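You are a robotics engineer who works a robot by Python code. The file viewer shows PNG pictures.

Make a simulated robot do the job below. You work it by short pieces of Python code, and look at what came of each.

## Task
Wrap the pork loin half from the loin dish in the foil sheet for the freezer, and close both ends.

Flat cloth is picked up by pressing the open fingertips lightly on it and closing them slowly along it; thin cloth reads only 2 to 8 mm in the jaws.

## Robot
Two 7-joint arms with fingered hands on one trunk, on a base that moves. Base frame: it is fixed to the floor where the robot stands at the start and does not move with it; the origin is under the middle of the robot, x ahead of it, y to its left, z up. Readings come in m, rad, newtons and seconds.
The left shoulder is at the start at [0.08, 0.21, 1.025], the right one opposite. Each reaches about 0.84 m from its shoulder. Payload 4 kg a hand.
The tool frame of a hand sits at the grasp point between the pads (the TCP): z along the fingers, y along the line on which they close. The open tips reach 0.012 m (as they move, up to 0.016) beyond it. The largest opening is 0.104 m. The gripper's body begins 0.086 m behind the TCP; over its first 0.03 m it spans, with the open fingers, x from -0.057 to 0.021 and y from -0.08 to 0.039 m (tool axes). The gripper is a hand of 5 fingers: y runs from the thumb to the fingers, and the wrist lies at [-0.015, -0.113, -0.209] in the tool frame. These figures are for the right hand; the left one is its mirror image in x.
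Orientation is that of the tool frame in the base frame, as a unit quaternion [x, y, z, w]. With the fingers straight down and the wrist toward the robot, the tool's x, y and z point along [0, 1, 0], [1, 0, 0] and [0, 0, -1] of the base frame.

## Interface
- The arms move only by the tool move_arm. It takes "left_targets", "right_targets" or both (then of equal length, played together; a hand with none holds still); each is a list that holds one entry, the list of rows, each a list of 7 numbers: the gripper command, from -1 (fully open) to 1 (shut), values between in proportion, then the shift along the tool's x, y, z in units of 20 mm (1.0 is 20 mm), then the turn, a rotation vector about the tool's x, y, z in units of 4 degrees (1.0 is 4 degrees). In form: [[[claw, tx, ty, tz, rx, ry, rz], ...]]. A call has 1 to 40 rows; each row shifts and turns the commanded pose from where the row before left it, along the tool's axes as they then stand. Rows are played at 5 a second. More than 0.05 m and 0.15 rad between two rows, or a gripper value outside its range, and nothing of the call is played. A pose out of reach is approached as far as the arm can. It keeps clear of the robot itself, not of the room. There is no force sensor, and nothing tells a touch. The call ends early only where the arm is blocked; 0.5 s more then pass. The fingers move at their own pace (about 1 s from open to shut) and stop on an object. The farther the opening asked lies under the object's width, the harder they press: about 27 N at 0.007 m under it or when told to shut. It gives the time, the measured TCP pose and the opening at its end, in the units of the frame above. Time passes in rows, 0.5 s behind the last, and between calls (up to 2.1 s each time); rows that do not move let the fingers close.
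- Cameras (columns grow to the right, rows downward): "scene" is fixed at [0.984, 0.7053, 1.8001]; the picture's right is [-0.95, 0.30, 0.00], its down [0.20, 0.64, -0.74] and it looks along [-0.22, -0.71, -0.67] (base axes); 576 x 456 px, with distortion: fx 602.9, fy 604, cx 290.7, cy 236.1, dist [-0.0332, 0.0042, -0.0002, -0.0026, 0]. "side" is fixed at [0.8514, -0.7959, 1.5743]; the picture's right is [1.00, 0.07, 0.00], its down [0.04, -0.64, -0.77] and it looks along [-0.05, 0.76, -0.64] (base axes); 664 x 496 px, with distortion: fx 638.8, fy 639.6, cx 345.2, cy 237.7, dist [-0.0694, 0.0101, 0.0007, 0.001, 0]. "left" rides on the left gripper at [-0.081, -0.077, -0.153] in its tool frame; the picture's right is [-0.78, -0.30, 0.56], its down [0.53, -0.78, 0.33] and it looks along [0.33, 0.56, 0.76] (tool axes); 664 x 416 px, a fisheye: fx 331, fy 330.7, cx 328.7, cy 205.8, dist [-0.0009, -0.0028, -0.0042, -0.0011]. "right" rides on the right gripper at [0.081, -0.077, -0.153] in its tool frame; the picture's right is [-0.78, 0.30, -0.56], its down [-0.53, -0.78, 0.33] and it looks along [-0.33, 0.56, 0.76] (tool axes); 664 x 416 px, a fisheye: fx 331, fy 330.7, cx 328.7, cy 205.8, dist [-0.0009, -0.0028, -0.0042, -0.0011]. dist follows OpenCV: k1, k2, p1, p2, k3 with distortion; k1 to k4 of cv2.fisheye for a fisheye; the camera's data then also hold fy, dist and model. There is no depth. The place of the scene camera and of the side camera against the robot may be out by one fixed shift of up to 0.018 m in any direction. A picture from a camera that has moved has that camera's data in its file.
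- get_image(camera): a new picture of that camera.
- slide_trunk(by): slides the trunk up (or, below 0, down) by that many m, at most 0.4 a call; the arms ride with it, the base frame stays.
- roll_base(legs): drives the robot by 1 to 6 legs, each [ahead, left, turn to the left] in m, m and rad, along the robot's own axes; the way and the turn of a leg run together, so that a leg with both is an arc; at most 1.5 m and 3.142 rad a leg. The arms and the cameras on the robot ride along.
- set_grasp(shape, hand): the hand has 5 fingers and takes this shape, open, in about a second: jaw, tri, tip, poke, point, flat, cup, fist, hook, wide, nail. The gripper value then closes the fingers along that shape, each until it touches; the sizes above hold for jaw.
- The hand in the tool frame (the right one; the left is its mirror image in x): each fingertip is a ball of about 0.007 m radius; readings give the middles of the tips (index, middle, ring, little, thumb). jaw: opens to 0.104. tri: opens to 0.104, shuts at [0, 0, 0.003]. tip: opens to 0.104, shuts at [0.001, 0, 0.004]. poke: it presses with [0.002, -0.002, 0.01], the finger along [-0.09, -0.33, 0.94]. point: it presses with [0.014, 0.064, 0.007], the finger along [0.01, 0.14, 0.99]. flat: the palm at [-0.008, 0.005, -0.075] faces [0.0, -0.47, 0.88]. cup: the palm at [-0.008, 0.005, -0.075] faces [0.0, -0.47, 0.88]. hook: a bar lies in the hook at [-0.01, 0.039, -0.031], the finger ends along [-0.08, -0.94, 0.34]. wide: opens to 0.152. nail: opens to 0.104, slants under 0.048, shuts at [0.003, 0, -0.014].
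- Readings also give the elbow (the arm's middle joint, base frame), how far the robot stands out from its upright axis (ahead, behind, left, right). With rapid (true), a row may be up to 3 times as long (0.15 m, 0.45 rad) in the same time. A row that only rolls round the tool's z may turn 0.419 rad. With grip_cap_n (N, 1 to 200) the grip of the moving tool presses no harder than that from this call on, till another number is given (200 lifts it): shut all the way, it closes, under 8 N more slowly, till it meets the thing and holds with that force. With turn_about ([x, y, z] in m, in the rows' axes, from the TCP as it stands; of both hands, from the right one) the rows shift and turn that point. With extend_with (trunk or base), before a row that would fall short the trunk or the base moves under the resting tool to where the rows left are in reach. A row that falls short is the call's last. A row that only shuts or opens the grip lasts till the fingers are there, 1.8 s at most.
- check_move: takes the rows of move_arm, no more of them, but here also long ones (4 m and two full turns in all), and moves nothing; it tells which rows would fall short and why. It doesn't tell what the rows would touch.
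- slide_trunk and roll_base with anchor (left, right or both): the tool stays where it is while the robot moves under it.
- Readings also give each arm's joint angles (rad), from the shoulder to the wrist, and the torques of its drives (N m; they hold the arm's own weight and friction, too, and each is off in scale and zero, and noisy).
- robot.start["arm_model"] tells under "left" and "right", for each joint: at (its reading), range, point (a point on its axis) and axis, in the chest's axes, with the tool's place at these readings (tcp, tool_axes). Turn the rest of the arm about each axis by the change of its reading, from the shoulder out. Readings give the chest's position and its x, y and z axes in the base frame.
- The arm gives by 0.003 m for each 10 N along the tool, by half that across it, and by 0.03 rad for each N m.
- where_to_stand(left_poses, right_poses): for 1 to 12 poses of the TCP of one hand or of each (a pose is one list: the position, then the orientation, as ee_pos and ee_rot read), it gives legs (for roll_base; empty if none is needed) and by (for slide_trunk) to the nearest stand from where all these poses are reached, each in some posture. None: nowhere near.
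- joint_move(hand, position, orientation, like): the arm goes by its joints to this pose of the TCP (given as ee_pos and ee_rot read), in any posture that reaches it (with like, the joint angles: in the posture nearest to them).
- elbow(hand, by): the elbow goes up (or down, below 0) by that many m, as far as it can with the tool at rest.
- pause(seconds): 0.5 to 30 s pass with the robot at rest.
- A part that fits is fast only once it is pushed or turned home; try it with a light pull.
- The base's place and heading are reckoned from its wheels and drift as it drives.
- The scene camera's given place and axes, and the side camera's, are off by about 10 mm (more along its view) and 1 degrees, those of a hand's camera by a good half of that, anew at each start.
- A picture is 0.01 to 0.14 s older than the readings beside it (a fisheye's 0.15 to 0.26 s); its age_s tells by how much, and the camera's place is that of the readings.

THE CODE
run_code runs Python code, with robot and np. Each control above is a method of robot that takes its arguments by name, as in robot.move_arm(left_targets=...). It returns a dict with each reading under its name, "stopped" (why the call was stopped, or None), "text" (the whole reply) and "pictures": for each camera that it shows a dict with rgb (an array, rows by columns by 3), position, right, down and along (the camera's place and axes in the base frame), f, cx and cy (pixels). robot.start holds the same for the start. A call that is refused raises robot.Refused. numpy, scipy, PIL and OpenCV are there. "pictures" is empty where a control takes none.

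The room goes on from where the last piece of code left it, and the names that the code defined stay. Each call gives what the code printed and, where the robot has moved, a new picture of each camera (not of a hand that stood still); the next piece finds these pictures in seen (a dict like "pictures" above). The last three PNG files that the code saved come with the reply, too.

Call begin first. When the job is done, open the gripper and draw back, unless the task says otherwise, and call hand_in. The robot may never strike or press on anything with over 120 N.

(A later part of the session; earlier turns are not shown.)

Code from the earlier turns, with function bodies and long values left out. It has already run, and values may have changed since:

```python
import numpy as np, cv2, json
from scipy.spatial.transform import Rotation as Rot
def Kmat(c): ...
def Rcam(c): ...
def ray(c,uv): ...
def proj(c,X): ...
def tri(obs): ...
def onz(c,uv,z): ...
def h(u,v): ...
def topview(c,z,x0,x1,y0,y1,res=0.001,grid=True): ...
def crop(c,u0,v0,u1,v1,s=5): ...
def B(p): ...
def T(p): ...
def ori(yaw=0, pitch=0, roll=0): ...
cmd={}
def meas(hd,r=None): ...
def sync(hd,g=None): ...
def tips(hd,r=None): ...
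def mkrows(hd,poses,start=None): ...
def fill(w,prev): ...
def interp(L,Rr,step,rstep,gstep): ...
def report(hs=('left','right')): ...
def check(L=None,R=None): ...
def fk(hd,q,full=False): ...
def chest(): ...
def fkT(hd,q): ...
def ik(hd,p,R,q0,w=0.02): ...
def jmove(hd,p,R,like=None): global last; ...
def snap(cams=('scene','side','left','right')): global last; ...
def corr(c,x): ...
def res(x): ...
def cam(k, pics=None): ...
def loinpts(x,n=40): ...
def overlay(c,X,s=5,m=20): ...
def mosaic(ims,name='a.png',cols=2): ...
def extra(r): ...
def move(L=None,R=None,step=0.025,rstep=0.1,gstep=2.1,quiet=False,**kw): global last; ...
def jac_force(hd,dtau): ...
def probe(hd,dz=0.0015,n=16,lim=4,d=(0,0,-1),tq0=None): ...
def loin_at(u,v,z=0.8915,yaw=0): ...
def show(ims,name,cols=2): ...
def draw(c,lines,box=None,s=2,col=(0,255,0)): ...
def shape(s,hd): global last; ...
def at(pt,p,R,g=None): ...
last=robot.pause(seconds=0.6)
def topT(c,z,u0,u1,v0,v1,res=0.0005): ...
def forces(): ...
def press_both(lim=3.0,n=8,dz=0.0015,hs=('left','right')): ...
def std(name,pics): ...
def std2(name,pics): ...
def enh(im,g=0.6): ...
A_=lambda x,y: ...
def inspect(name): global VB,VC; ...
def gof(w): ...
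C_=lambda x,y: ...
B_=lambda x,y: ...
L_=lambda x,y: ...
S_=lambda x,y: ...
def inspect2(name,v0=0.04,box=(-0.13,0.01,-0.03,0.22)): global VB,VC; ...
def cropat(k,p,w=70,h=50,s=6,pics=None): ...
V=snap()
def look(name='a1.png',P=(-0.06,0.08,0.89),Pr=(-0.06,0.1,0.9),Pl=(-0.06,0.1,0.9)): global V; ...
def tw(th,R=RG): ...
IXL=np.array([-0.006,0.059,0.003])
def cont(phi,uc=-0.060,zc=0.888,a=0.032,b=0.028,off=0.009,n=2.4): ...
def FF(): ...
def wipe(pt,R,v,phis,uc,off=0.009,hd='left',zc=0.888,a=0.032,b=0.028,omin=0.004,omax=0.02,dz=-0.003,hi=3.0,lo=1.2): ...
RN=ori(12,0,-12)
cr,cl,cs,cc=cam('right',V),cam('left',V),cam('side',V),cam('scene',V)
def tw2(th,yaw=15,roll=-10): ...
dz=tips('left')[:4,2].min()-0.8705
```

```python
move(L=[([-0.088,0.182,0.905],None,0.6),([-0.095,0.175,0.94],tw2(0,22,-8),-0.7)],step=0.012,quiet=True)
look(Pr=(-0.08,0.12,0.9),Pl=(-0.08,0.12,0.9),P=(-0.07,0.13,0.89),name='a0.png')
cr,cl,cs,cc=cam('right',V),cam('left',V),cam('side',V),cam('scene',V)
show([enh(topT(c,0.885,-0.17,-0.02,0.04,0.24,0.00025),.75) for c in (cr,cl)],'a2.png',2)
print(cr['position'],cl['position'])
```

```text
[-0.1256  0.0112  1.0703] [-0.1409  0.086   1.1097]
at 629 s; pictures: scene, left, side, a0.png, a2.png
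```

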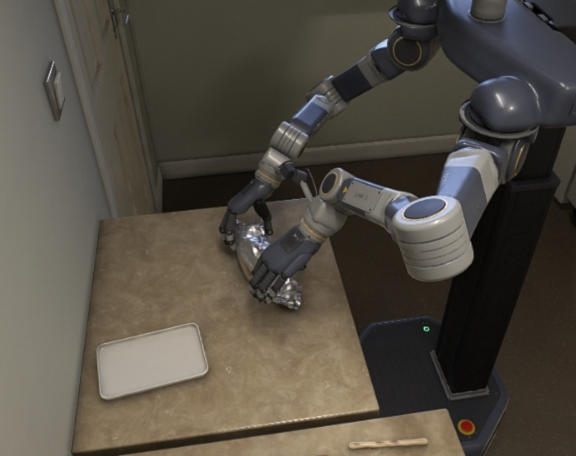

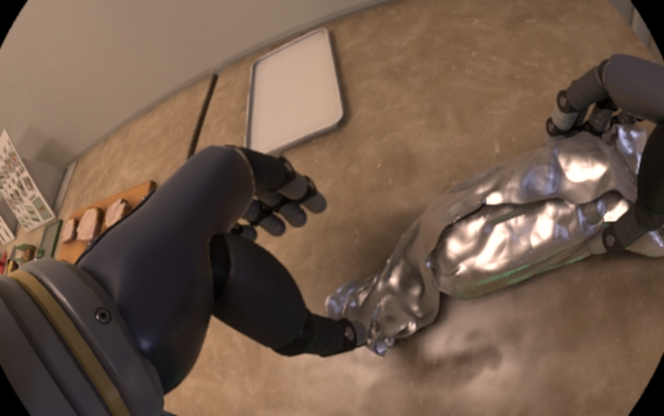

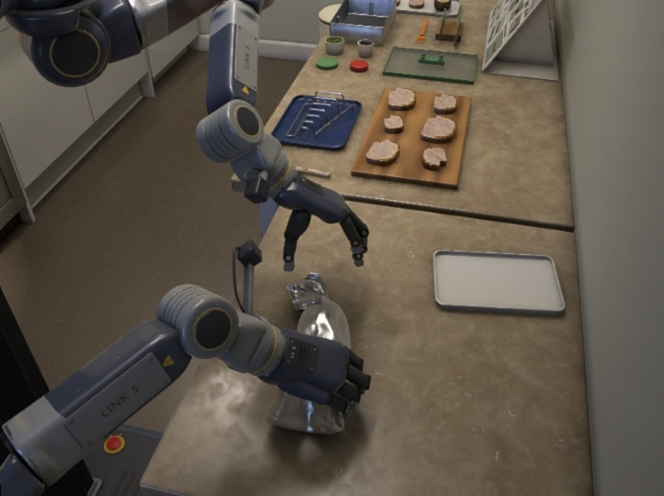

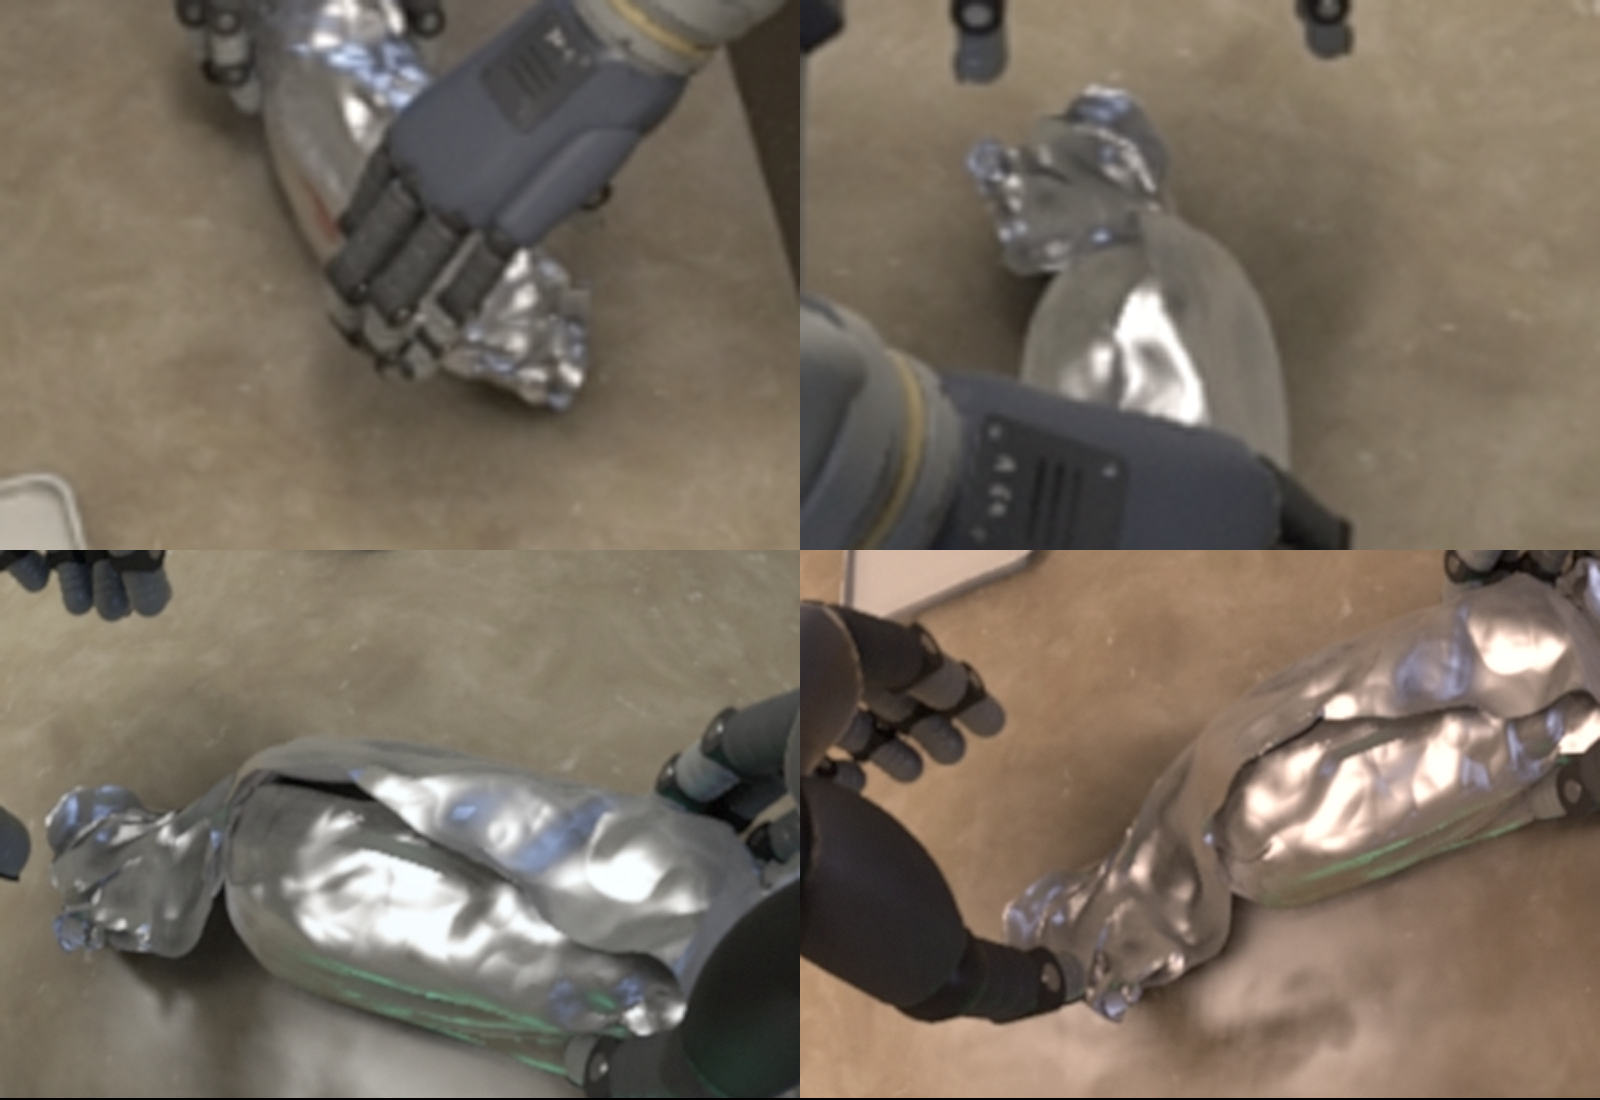

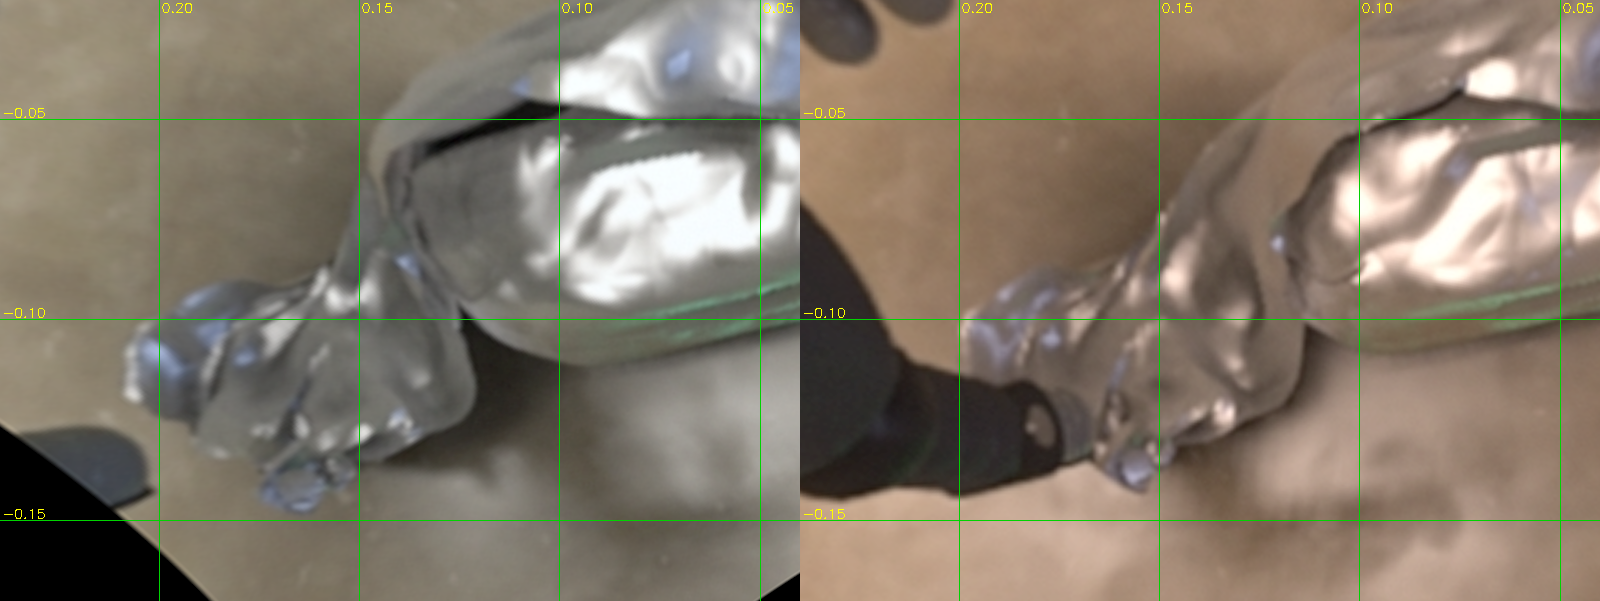

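```python
RT2=tw2(0,22,-8)
move(L=[([-0.108,0.156,0.92],RT2,-0.75),([-0.108,0.156,0.882],RT2,-0.75)],step=0.01,quiet=True)
move(L=[(None,None,0.3)],gstep=0.1,grip_cap_n=10)
look(Pr=(-0.08,0.12,0.9),Pl=(-0.08,0.12,0.9),P=(-0.07,0.13,0.89),name='a0.png')
move(L=[(None,None,1.0),(None,None,1.0)],gstep=0.1,grip_cap_n=10)
print(tips('left'))
tqR=np.array(last['right_joint torques'])
move(L=[(cmd['left'][0]+[0.002,0.002,-0.001],None,1.0)],quiet=True)
tqL=np.array(last['left_joint torques'])
for i in range(6):
    move(L=[(cmd['left'][0]+[0.003,0.003,-0.001],None)],step=0.003,quiet=True)
    F,F2=FF()
    print(meas('left')[0],np.round(F,1),np.round(F2,1),last['left_gripper_width'])
    if F2[1]>2.5 or np.linalg.norm(F)>4: break
look(Pr=(-0.08,0.12,0.9),Pl=(-0.08,0.12,0.9),P=(-0.07,0.13,0.89))
```

```text
left pos [-0.1058  0.156   0.8856] err mm [2.2 0.  3.6] rot err [-0.2 -0.2 -0.2] w 0.0316 q [0.735, 1.489, -2.178, 2.04, 0.473, -1.22, 2.157]
left pos [-0.1058  0.156   0.8856] err mm [2.2 0.  3.6] rot err [-0.2 -0.2 -0.2] w 0.0106 q [0.735, 1.489, -2.178, 2.04, 0.473, -1.22, 2.157]
[[-0.0949  0.1534  0.8831]
 [-0.099   0.1698  0.8817]
 [-0.108   0.1838  0.8805]
 [-0.1131  0.2009  0.8912]
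 [-0.1093  0.1534  0.8853]]
[-0.1026  0.1619  0.8828] [-0.4  0.5 -0.5] [ 0.1  0.1 -0.6] 0.0107
[-0.1001  0.1646  0.881 ] [-0.5  0.5 -0.4] [ 0.   0.1 -0.5] 0.0107
[-0.096   0.1675  0.8803] [-0.6  0.1  0.2] [-0.2  0.1 -0.4] 0.0107
[-0.0946  0.1692  0.8793] [-0.6  0.3 -0. ] [ 0.1 -0.1 -0.3] 0.0107
[-0.0893  0.1729  0.8781] [-0.8  1.1  0.5] [-0.2 -0.1 -0.2] 0.0107
[-0.0859  0.1765  0.8776] [-1.6  1.1  2. ] [-0.3 -0.1 -0.1] 0.0107
at 644 s; pictures: scene, left, side, a0.png, a1.png
```

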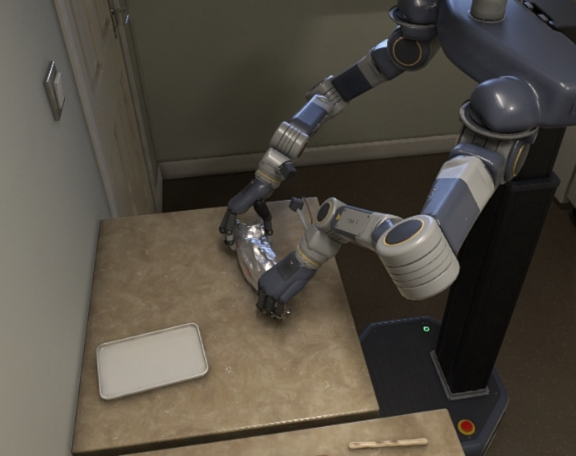

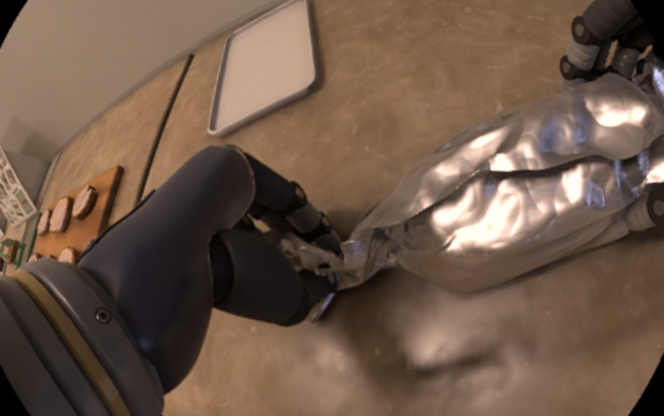

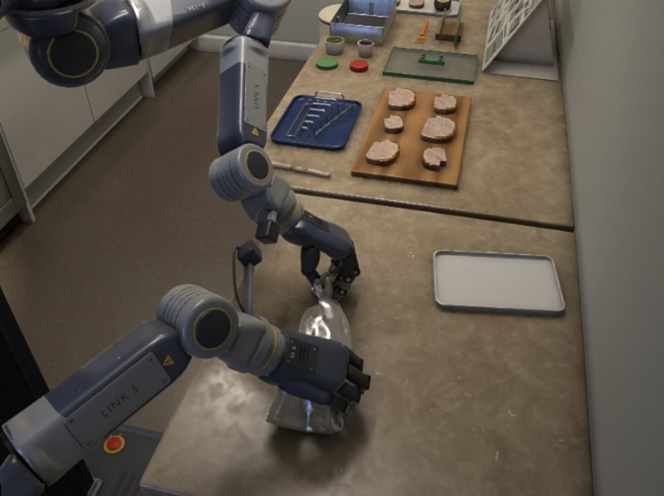

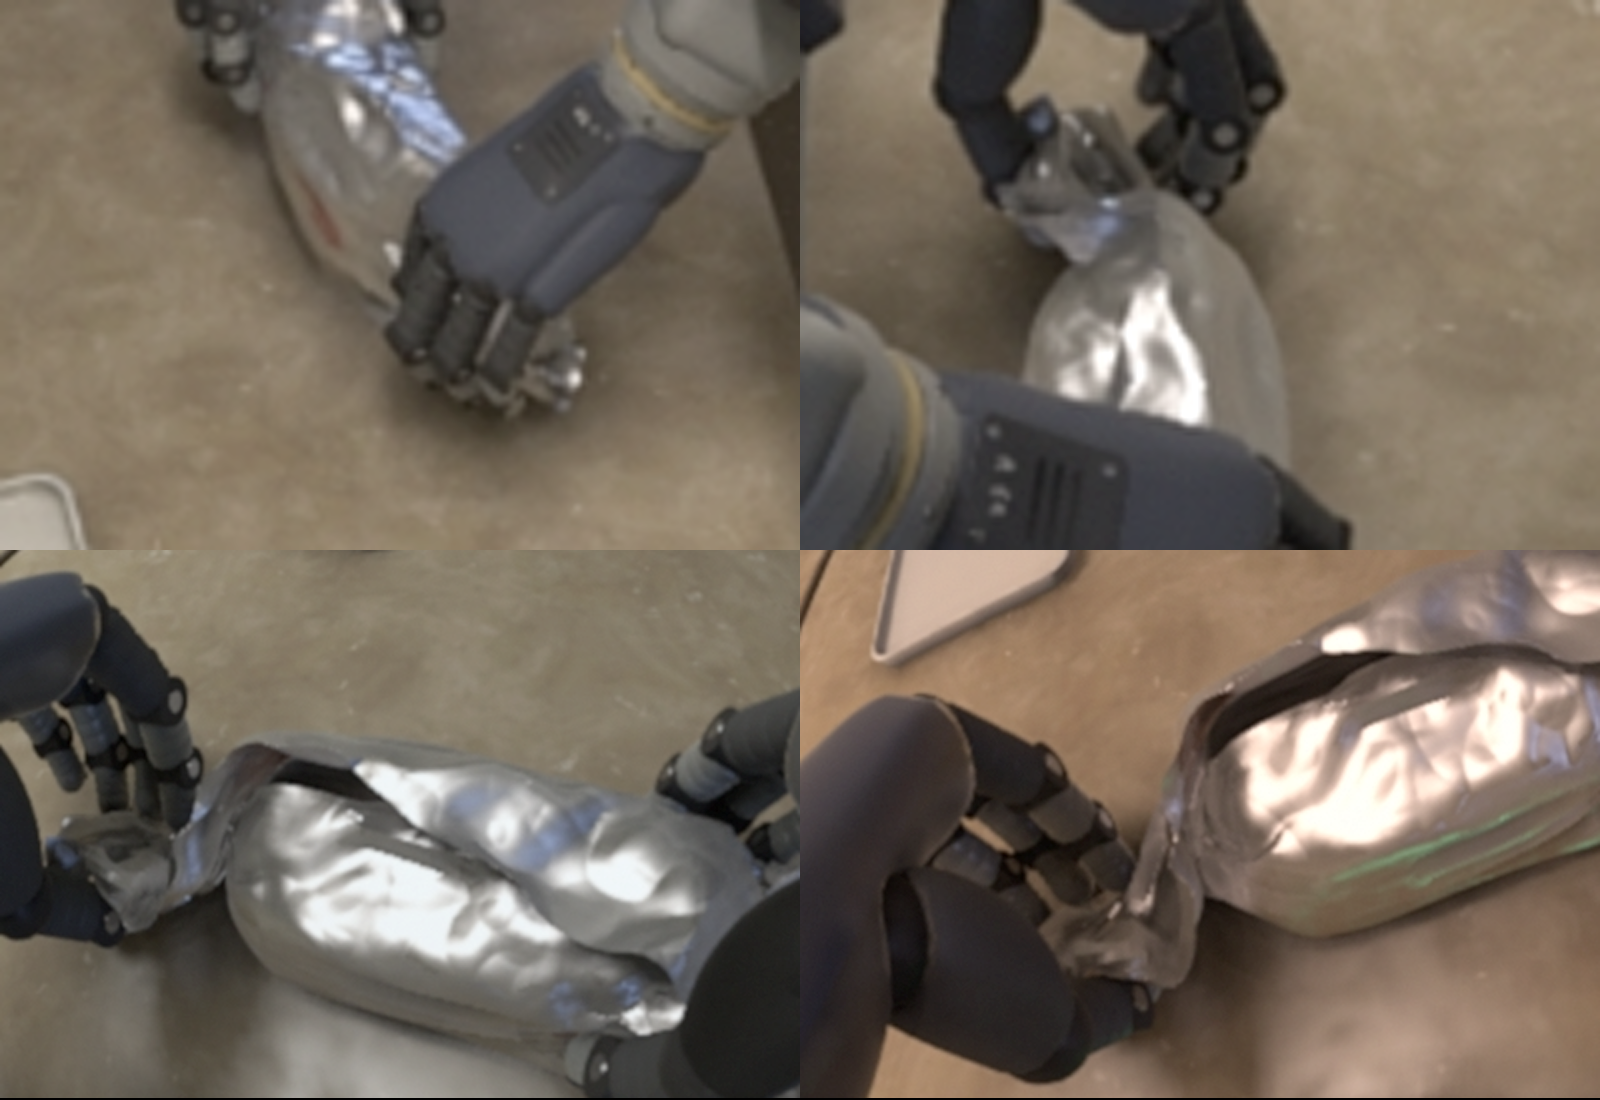

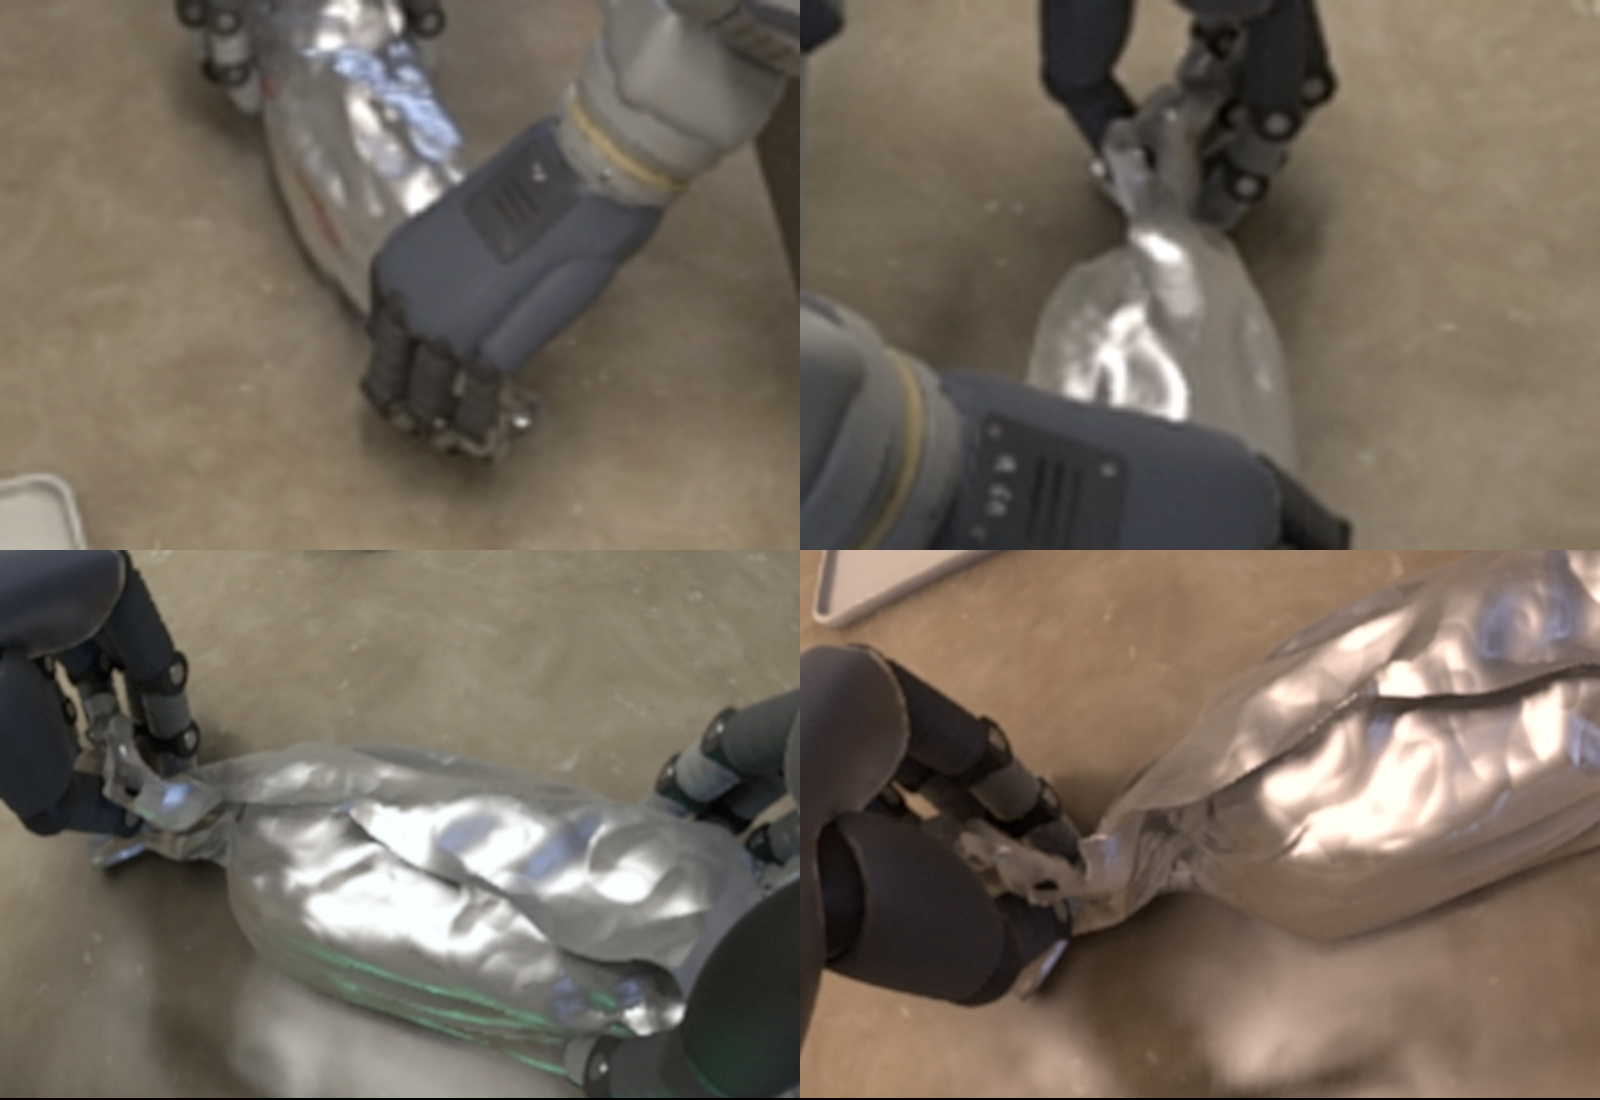

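```python
for th,yw,z in ((12,18,0.878),(24,14,0.879),(36,10,0.880)):
    move(L=[([-0.088,0.178,z],tw2(th,yw,-8),1)],step=0.004,rstep=0.06,quiet=True)
    F2=jac_force('right',np.array(last['right_joint torques'])-tqR)
    print(th,meas('left')[0],np.round(F2,1),last['left_gripper_width'],'elbow',T(np.array(last['left_elbow'])),tips('left')[:,2].min())
for i in range(6):
    move(L=[(cmd['left'][0]+[0.0,0.0025,0],None)],step=0.003,quiet=True)
    F,F2=FF()
    print(meas('left')[0],np.round(F2,1),last['left_gripper_width'])
    if F2[1]>2.2: break
look(Pr=(-0.08,0.12,0.9),Pl=(-0.08,0.12,0.9),P=(-0.07,0.13,0.89))
```

```text
12 [-0.086   0.1776  0.8798] [-1.2 -0.6  0.3] 0.0107 elbow [-0.2658  0.4322  1.2077] 0.8778002739197415
24 [-0.086   0.1781  0.8803] [-1.  -1.1  0.8] 0.0106 elbow [-0.274   0.4318  1.1756] 0.8782565292649785
36 [-0.0874  0.1781  0.8814] [ 0.1 -0.3 -0.3] 0.0106 elbow [-0.2878  0.4361  1.1429] 0.8786229286373678
[-0.0862  0.1812  0.8814] [-0.4 -0.4 -0.1] 0.0106
[-0.0873  0.1838  0.8826] [-0.8 -0.3 -0.1] 0.0106
[-0.0867  0.1849  0.8829] [-0.7  0.1  0.4] 0.0106
[-0.0862  0.1866  0.8811] [-0.9  0.8  0. ] 0.0106
[-0.0857  0.1895  0.8813] [-0.5  1.8 -0.1] 0.0106
[-0.0862  0.1923  0.8815] [-1.1  2.6 -0.2] 0.0106
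at 651 s; pictures: scene, left, side, a1.png
```

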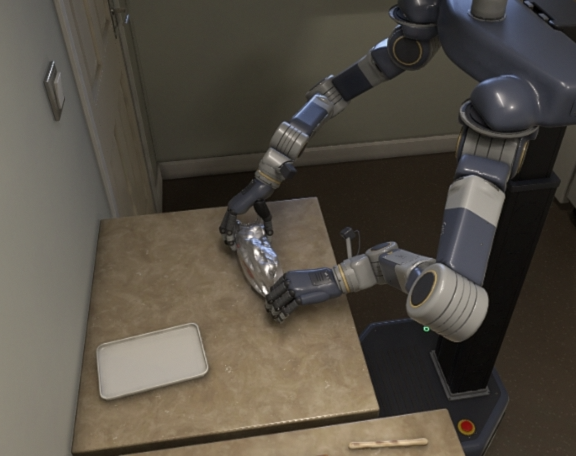

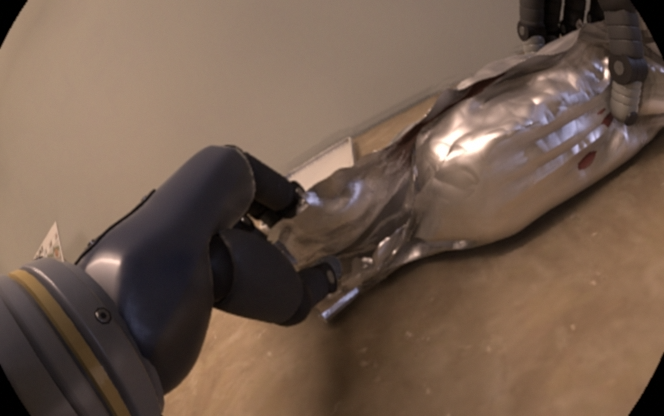

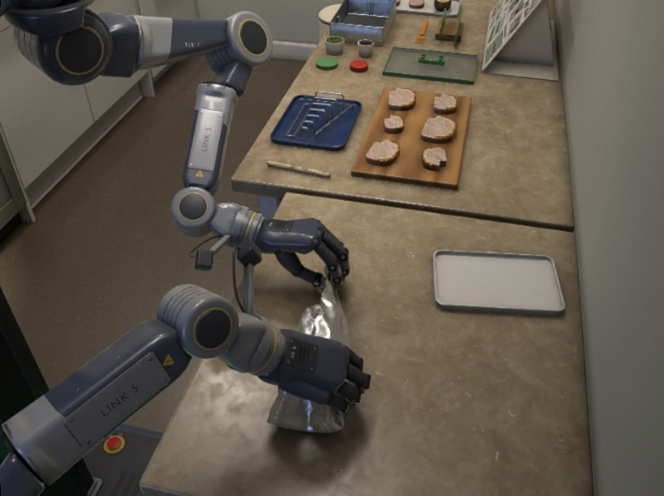

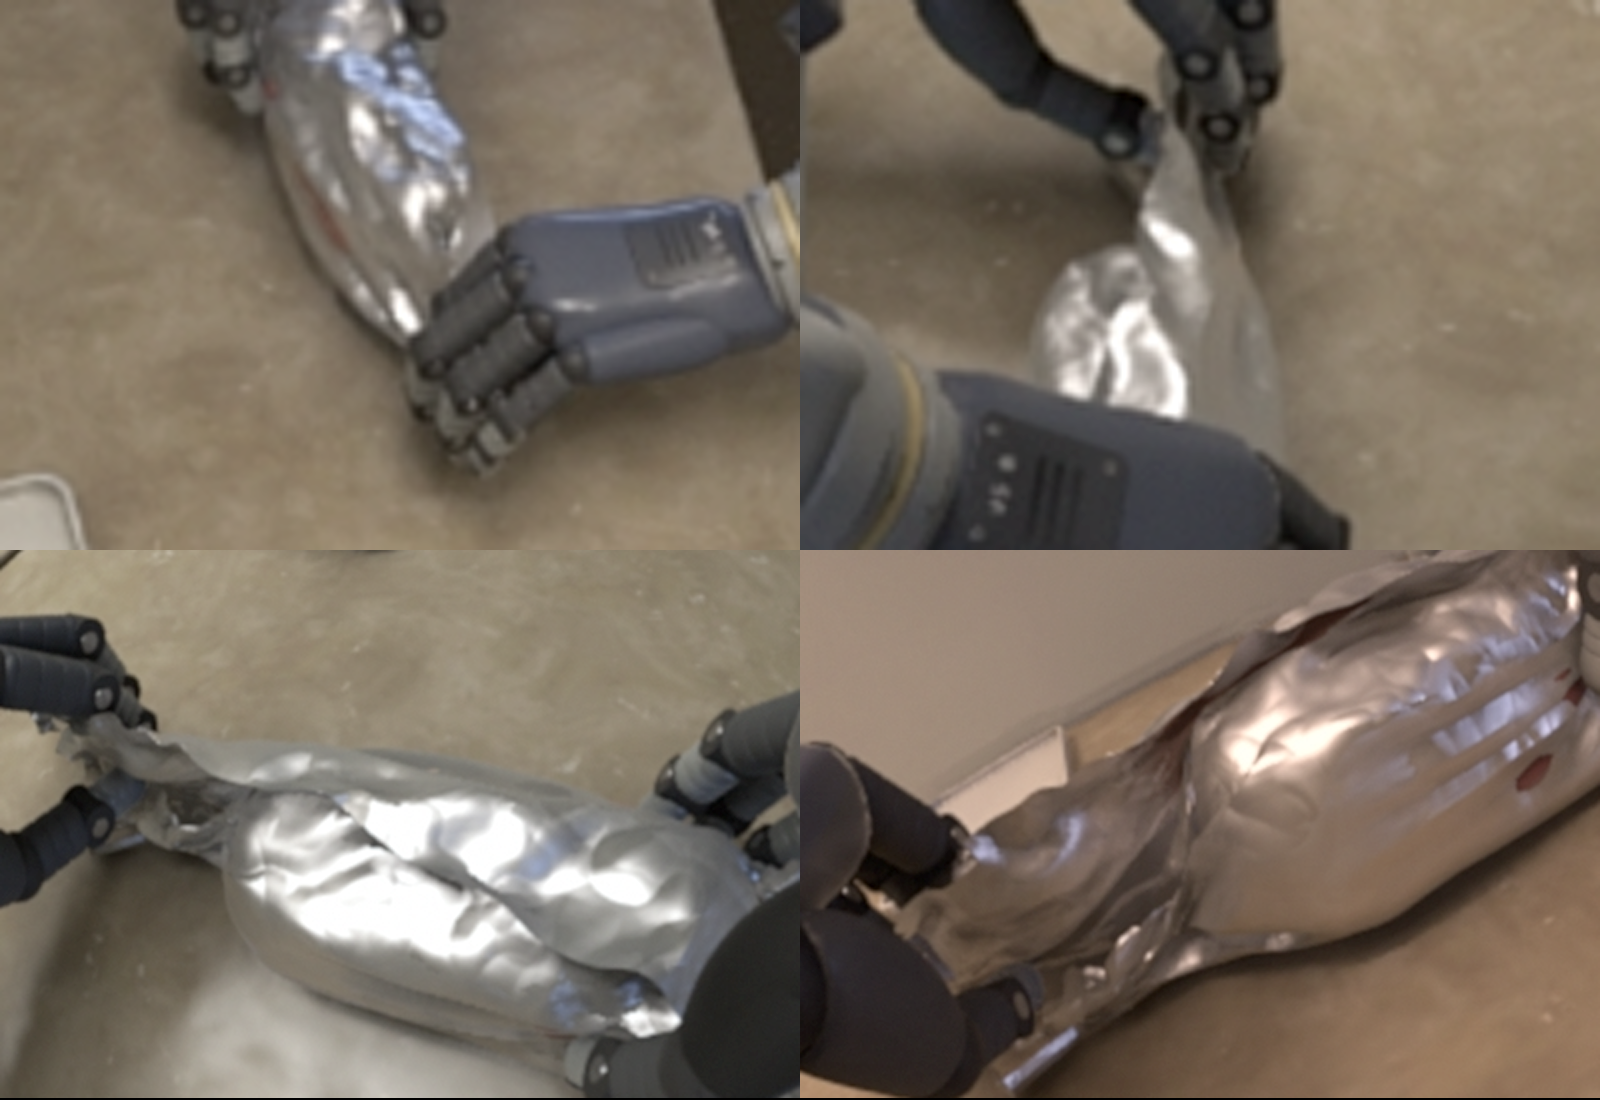

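```python
move(L=[(cmd['left'][0]+[0,-0.002,0.003],None,0.45)],gstep=0.2,quiet=True)
Rc=cmd['left'][1]
move(L=[(cmd['left'][0]-0.02*Rc[:,2]+[0,0.004,0.005],None,0.3),([-0.10,0.19,0.945],tw2(15,12,-10),-0.3),at(IXL,[-0.035,0.145,0.955],RN,-1)],step=0.012,quiet=True)
look(Pr=(-0.08,0.12,0.9),Pl=(-0.08,0.12,0.9),P=(-0.07,0.13,0.89))
cr,cl,cs,cc=cam('right',V),cam('left',V),cam('side',V),cam('scene',V)
show([enh(topT(c,0.905,-0.15,-0.02,0.04,0.24,0.00025),.75) for c in (cr,cl)],'a2.png',2)
print(cr['position'],cl['position'])
```

```text
[-0.1262  0.0112  1.0694] [-0.1598  0.073   1.1302]
at 655 s; pictures: scene, left, side, a1.png, a2.png
```

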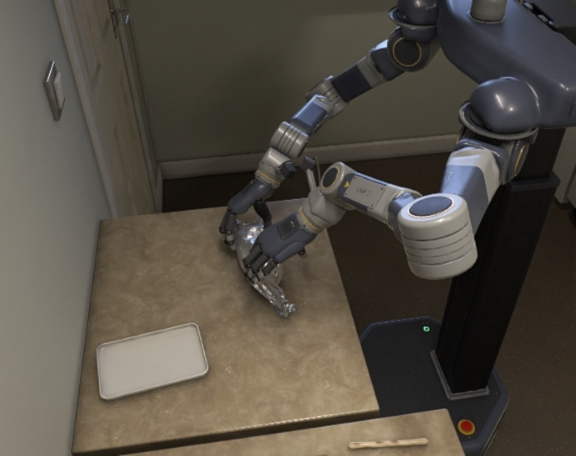

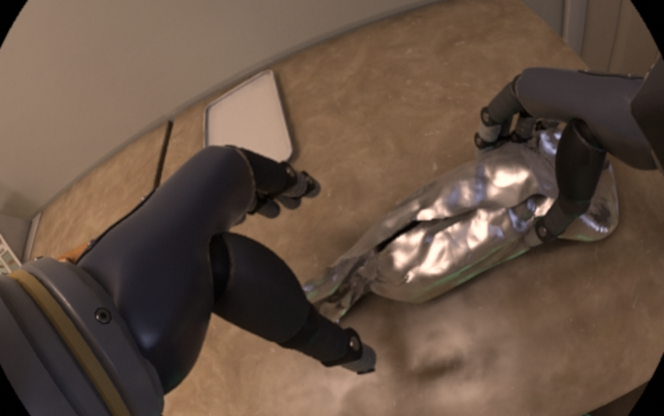

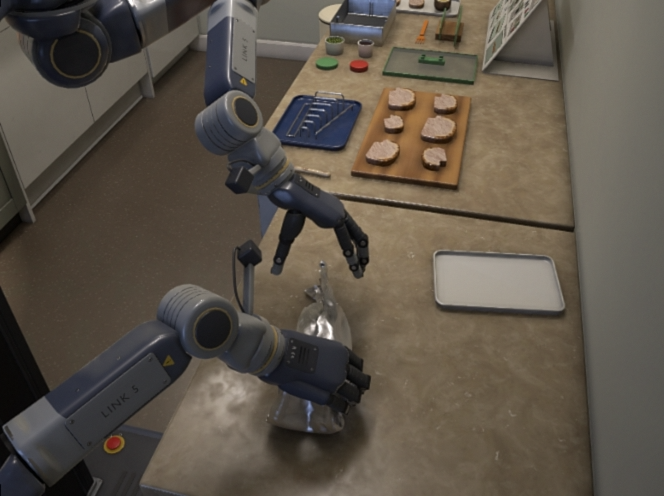

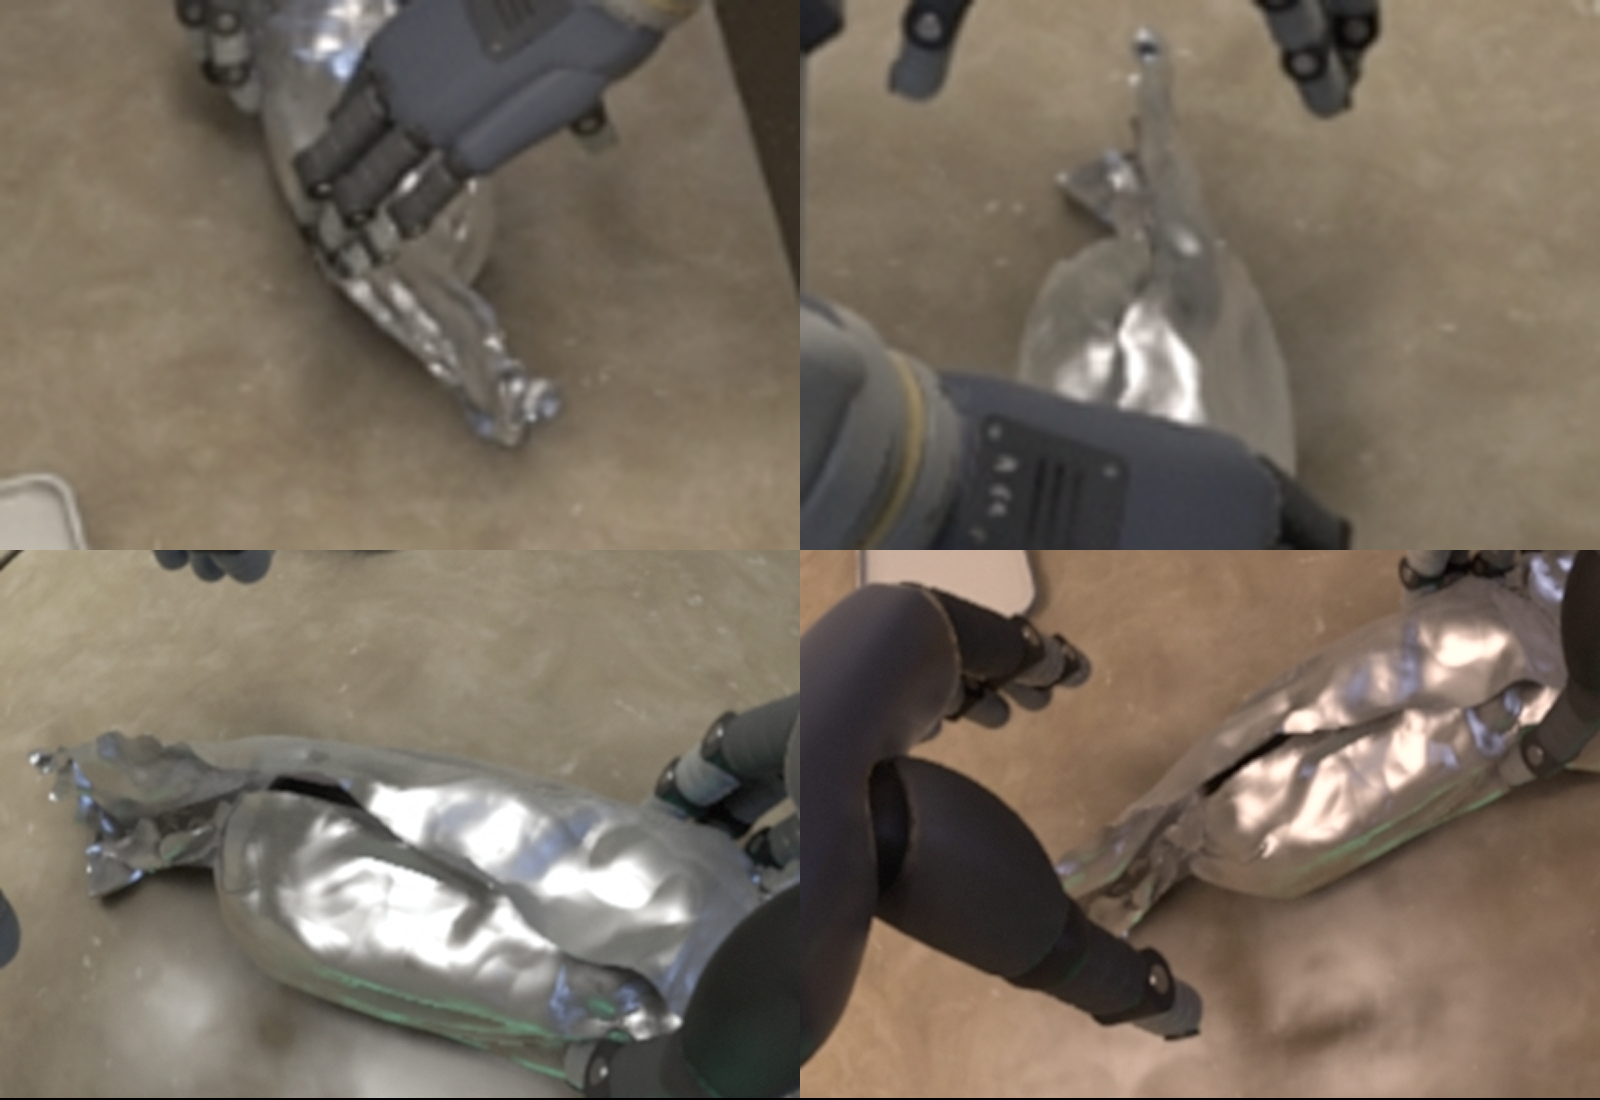

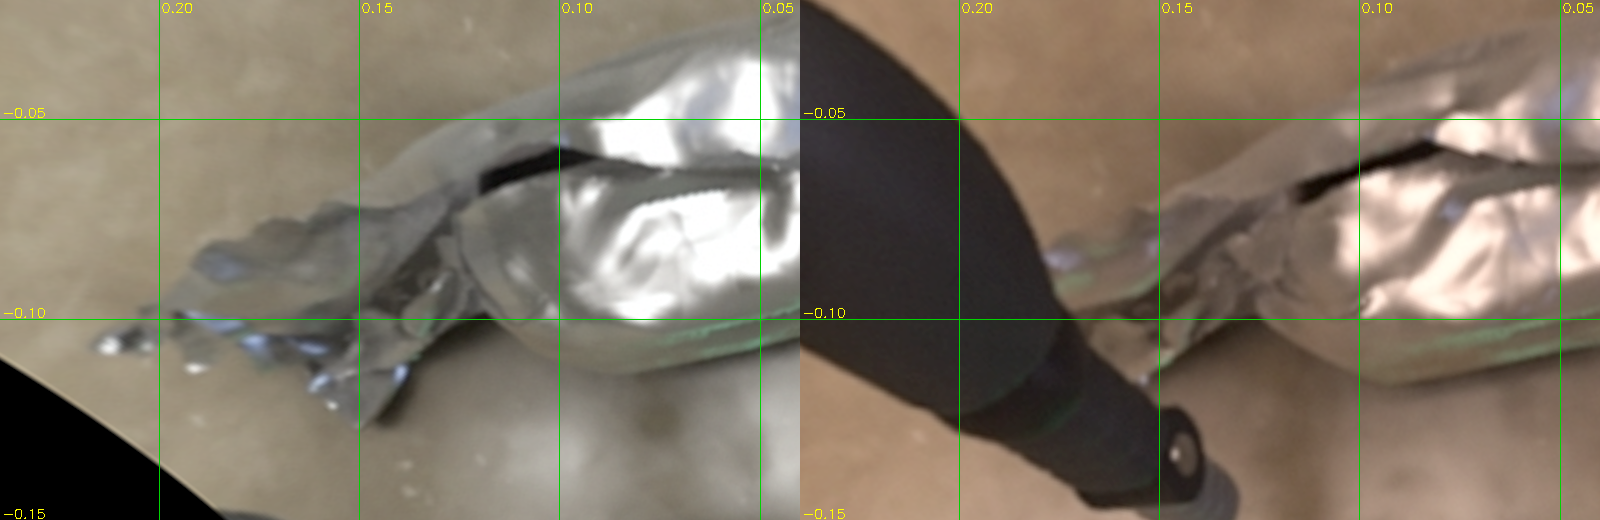

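```python
RN=ori(16,0,-12)
move(L=[at(IXL,[-0.048,0.139,0.914],RN,-1)],step=0.015,quiet=True)
move(L=[at(IXL,[-0.054,0.138,0.913],RN,-1)],quiet=True)
tqL=np.array(last['left_joint torques']); tqR=np.array(last['right_joint torques'])
for u,z in ((-0.066,0.913),(-0.078,0.912),(-0.088,0.909),(-0.095,0.903),(-0.099,0.896),(-0.101,0.890),(-0.102,0.885),(-0.102,0.880),(-0.102,0.876)):
    move(L=[at(IXL,[u,0.135,z],RN,-1)],step=0.005,quiet=True)
    F,F2=FF(); print(tips('left')[0],np.round(F,1),np.round(F2,1))
    if np.linalg.norm(F)>5.5: break
look(Pr=(-0.08,0.10,0.9),Pl=(-0.08,0.10,0.9),P=(-0.07,0.11,0.89))
```

```text
[-0.0653  0.1329  0.9143] [ 0.7 -0.1  0.2] [-0.3  0.3 -0.7]
[-0.0768  0.1334  0.9125] [ 1.1 -0.  -0.3] [-0.7 -0.2  0.3]
[-0.0879  0.1343  0.9106] [ 1.3  0.1 -0. ] [-0.  -0.3 -0.7]
[-0.0947  0.1353  0.9038] [ 3.1 -1.6 -3.2] [-0.1 -1.   0.2]
[-0.0993  0.1336  0.898 ] [ 2.7 -0.2 -0.9] [-0.8 -0.9  0. ]
[-0.1005  0.1362  0.893 ] [ 3.6 -0.8 -2.1] [-0.1 -0.6  0.1]
[-0.1022  0.1352  0.8866] [ 3.2 -0.7 -1.6] [-0.6 -0.9  0.4]
[-0.1013  0.1344  0.8822] [ 3.6 -0.2 -1.2] [-0.3 -0.5 -0.1]
[-0.1004  0.1345  0.8789] [ 3.7 -0.9 -1.4] [-0.5 -0.6  0.2]
at 666 s; pictures: scene, left, side, a1.png
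```

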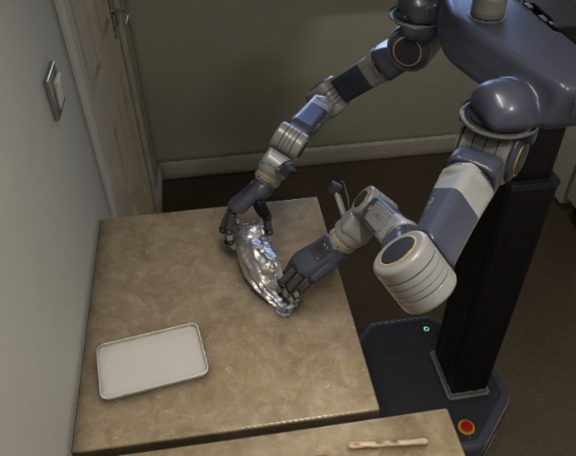

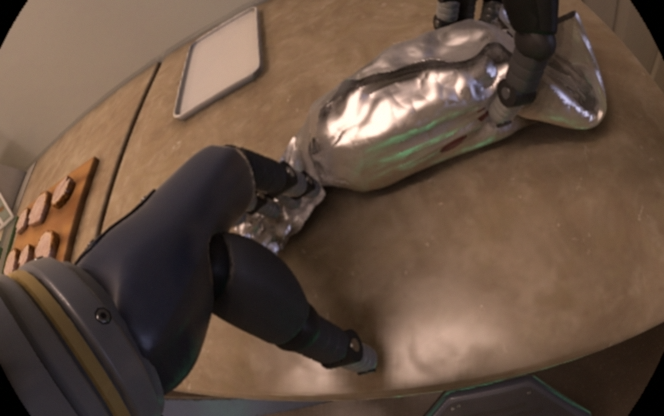

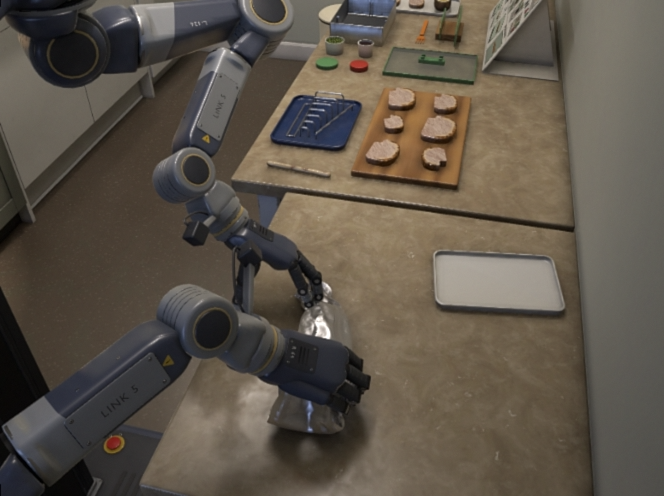

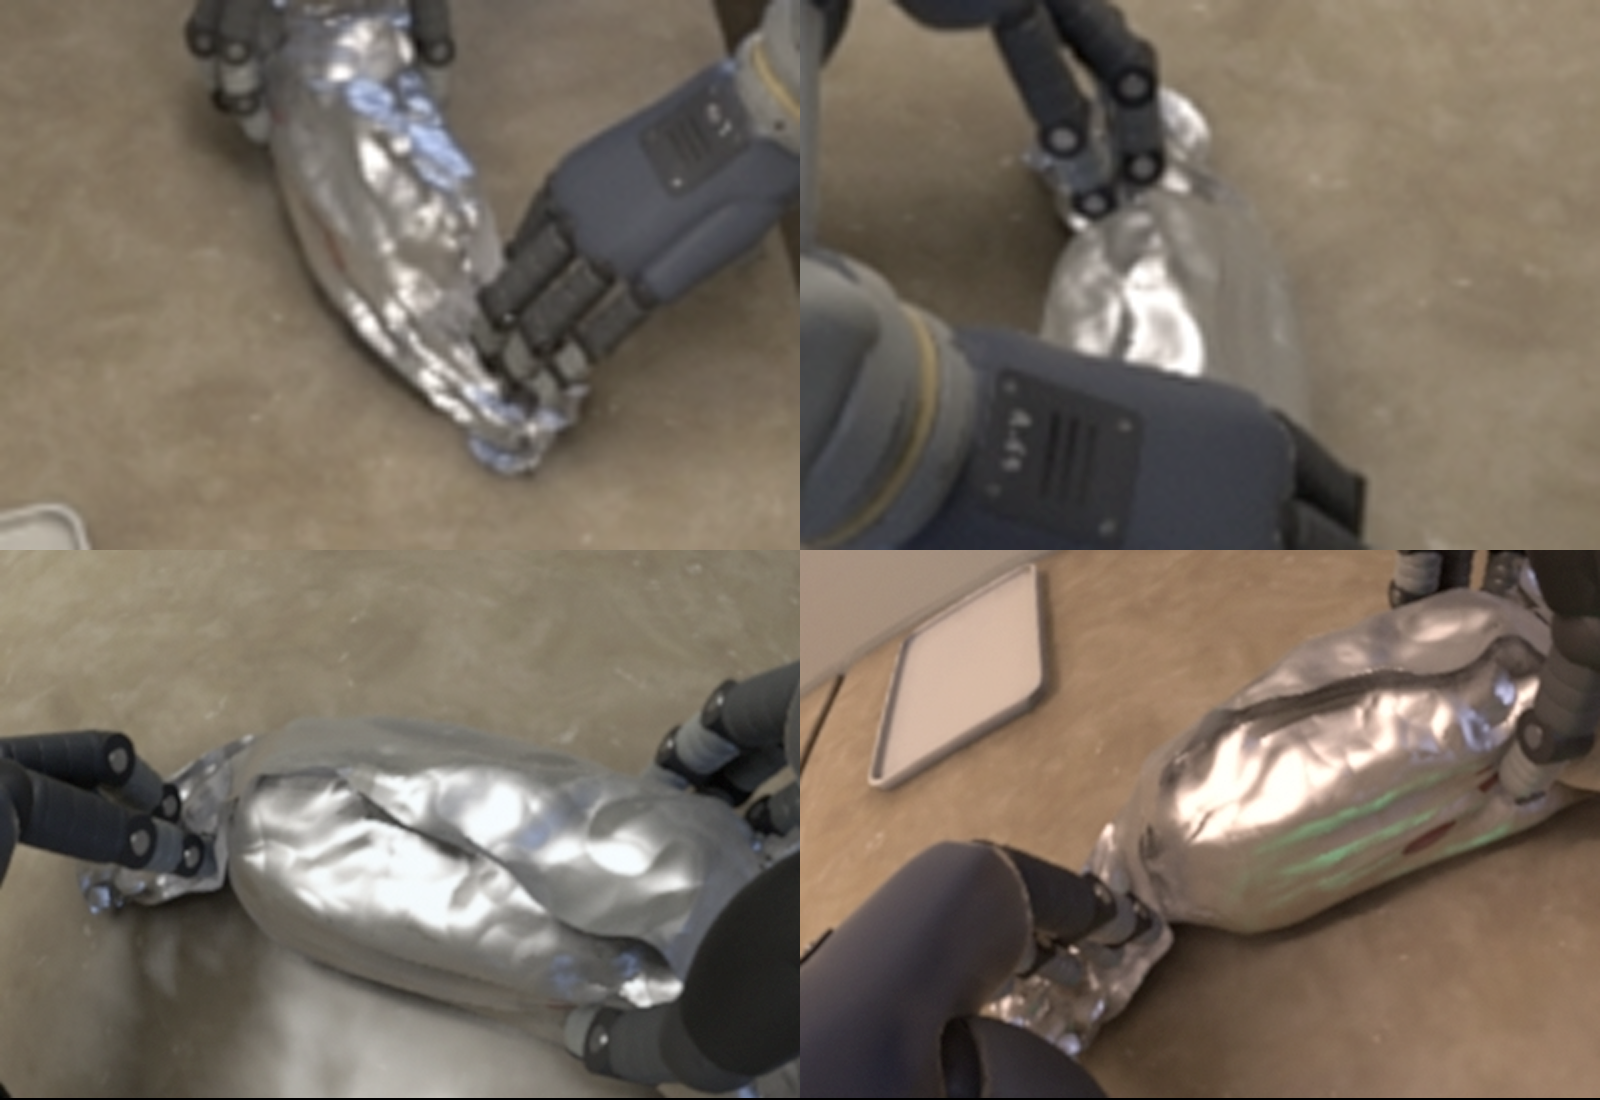

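```python
tqL=np.array(last['left_joint torques'])
for i in range(5):
    move(L=[(cmd['left'][0]-[0,0,0.0015],None)],quiet=True)
    F,F2=FF(); print(tips('left')[:4,2].round(4),np.round(F,1),np.round(F2,1))
    if F[2]>4: break
for i in range(2):
    move(L=[(cmd['left'][0]+[-0.001,0.003,0],None)],quiet=True)
    F,F2=FF(); print(tips('left')[0].round(4),np.round(F,1),np.round(F2,1))
    if F2[1]>2.5: break
look(Pr=(-0.08,0.10,0.9),Pl=(-0.08,0.10,0.9),P=(-0.07,0.11,0.89),name='a0.png')
move(L=[(cmd['left'][0]+[0,0.002,0.02],None),(cmd['left'][0]+[0,0.008,0.055],None),([-0.055,0.19,0.97],ori(0,0,-10),-1)],step=0.012)
look(Pr=(-0.08,0.10,0.9),Pl=(-0.08,0.10,0.9),P=(-0.07,0.11,0.89))
cr,cl,cs,cc=cam('right',V),cam('left',V),cam('side',V),cam('scene',V)
show([enh(topT(c,0.89,-0.16,-0.01,-0.04,0.24,0.00025),.75) for c in (cr,cl)],'a2.png',1)
print(cr['position'],cl['position'])
```

```text
[0.8748 0.8712 0.8707 0.8861] [ 0.3 -0.7 -1.1] [-0.3 -0.3  0.2]
[0.8752 0.8716 0.8708 0.8864] [-0.4  0.8  1.5] [-0.4 -0.6  0.1]
[0.874  0.8704 0.8697 0.8854] [-0.2  0.2  0.8] [-0.1  0.2 -0. ]
[0.872  0.8672 0.8677 0.8833] [-0.4  1.7  2.8] [-0.7 -0.7  0.2]
[0.8716 0.8668 0.8671 0.8829] [-0.3  1.6  4.7] [-0.9 -0.8  0.8]
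[-0.101   0.136   0.8722] [ 1.2 -1.2  1.6] [ 0.6  0.3 -1. ]
[-0.1035  0.14    0.8734] [ 1.6 -2.3  2.1] [-0.5 -0.2  0. ]
left pos [-0.0529  0.1912  0.9714] err mm [2.1 1.2 1.4] rot err [ 0.  -0.5  0. ] w 0.0979 q [1.124, 1.248, -1.616, 1.958, 0.845, -1.101, 0.967]
[-0.1262  0.0113  1.0694] [-0.1309  0.1334  1.1426]
at 677 s; pictures: scene, left, side, a0.png, a1.png, a2.png
```

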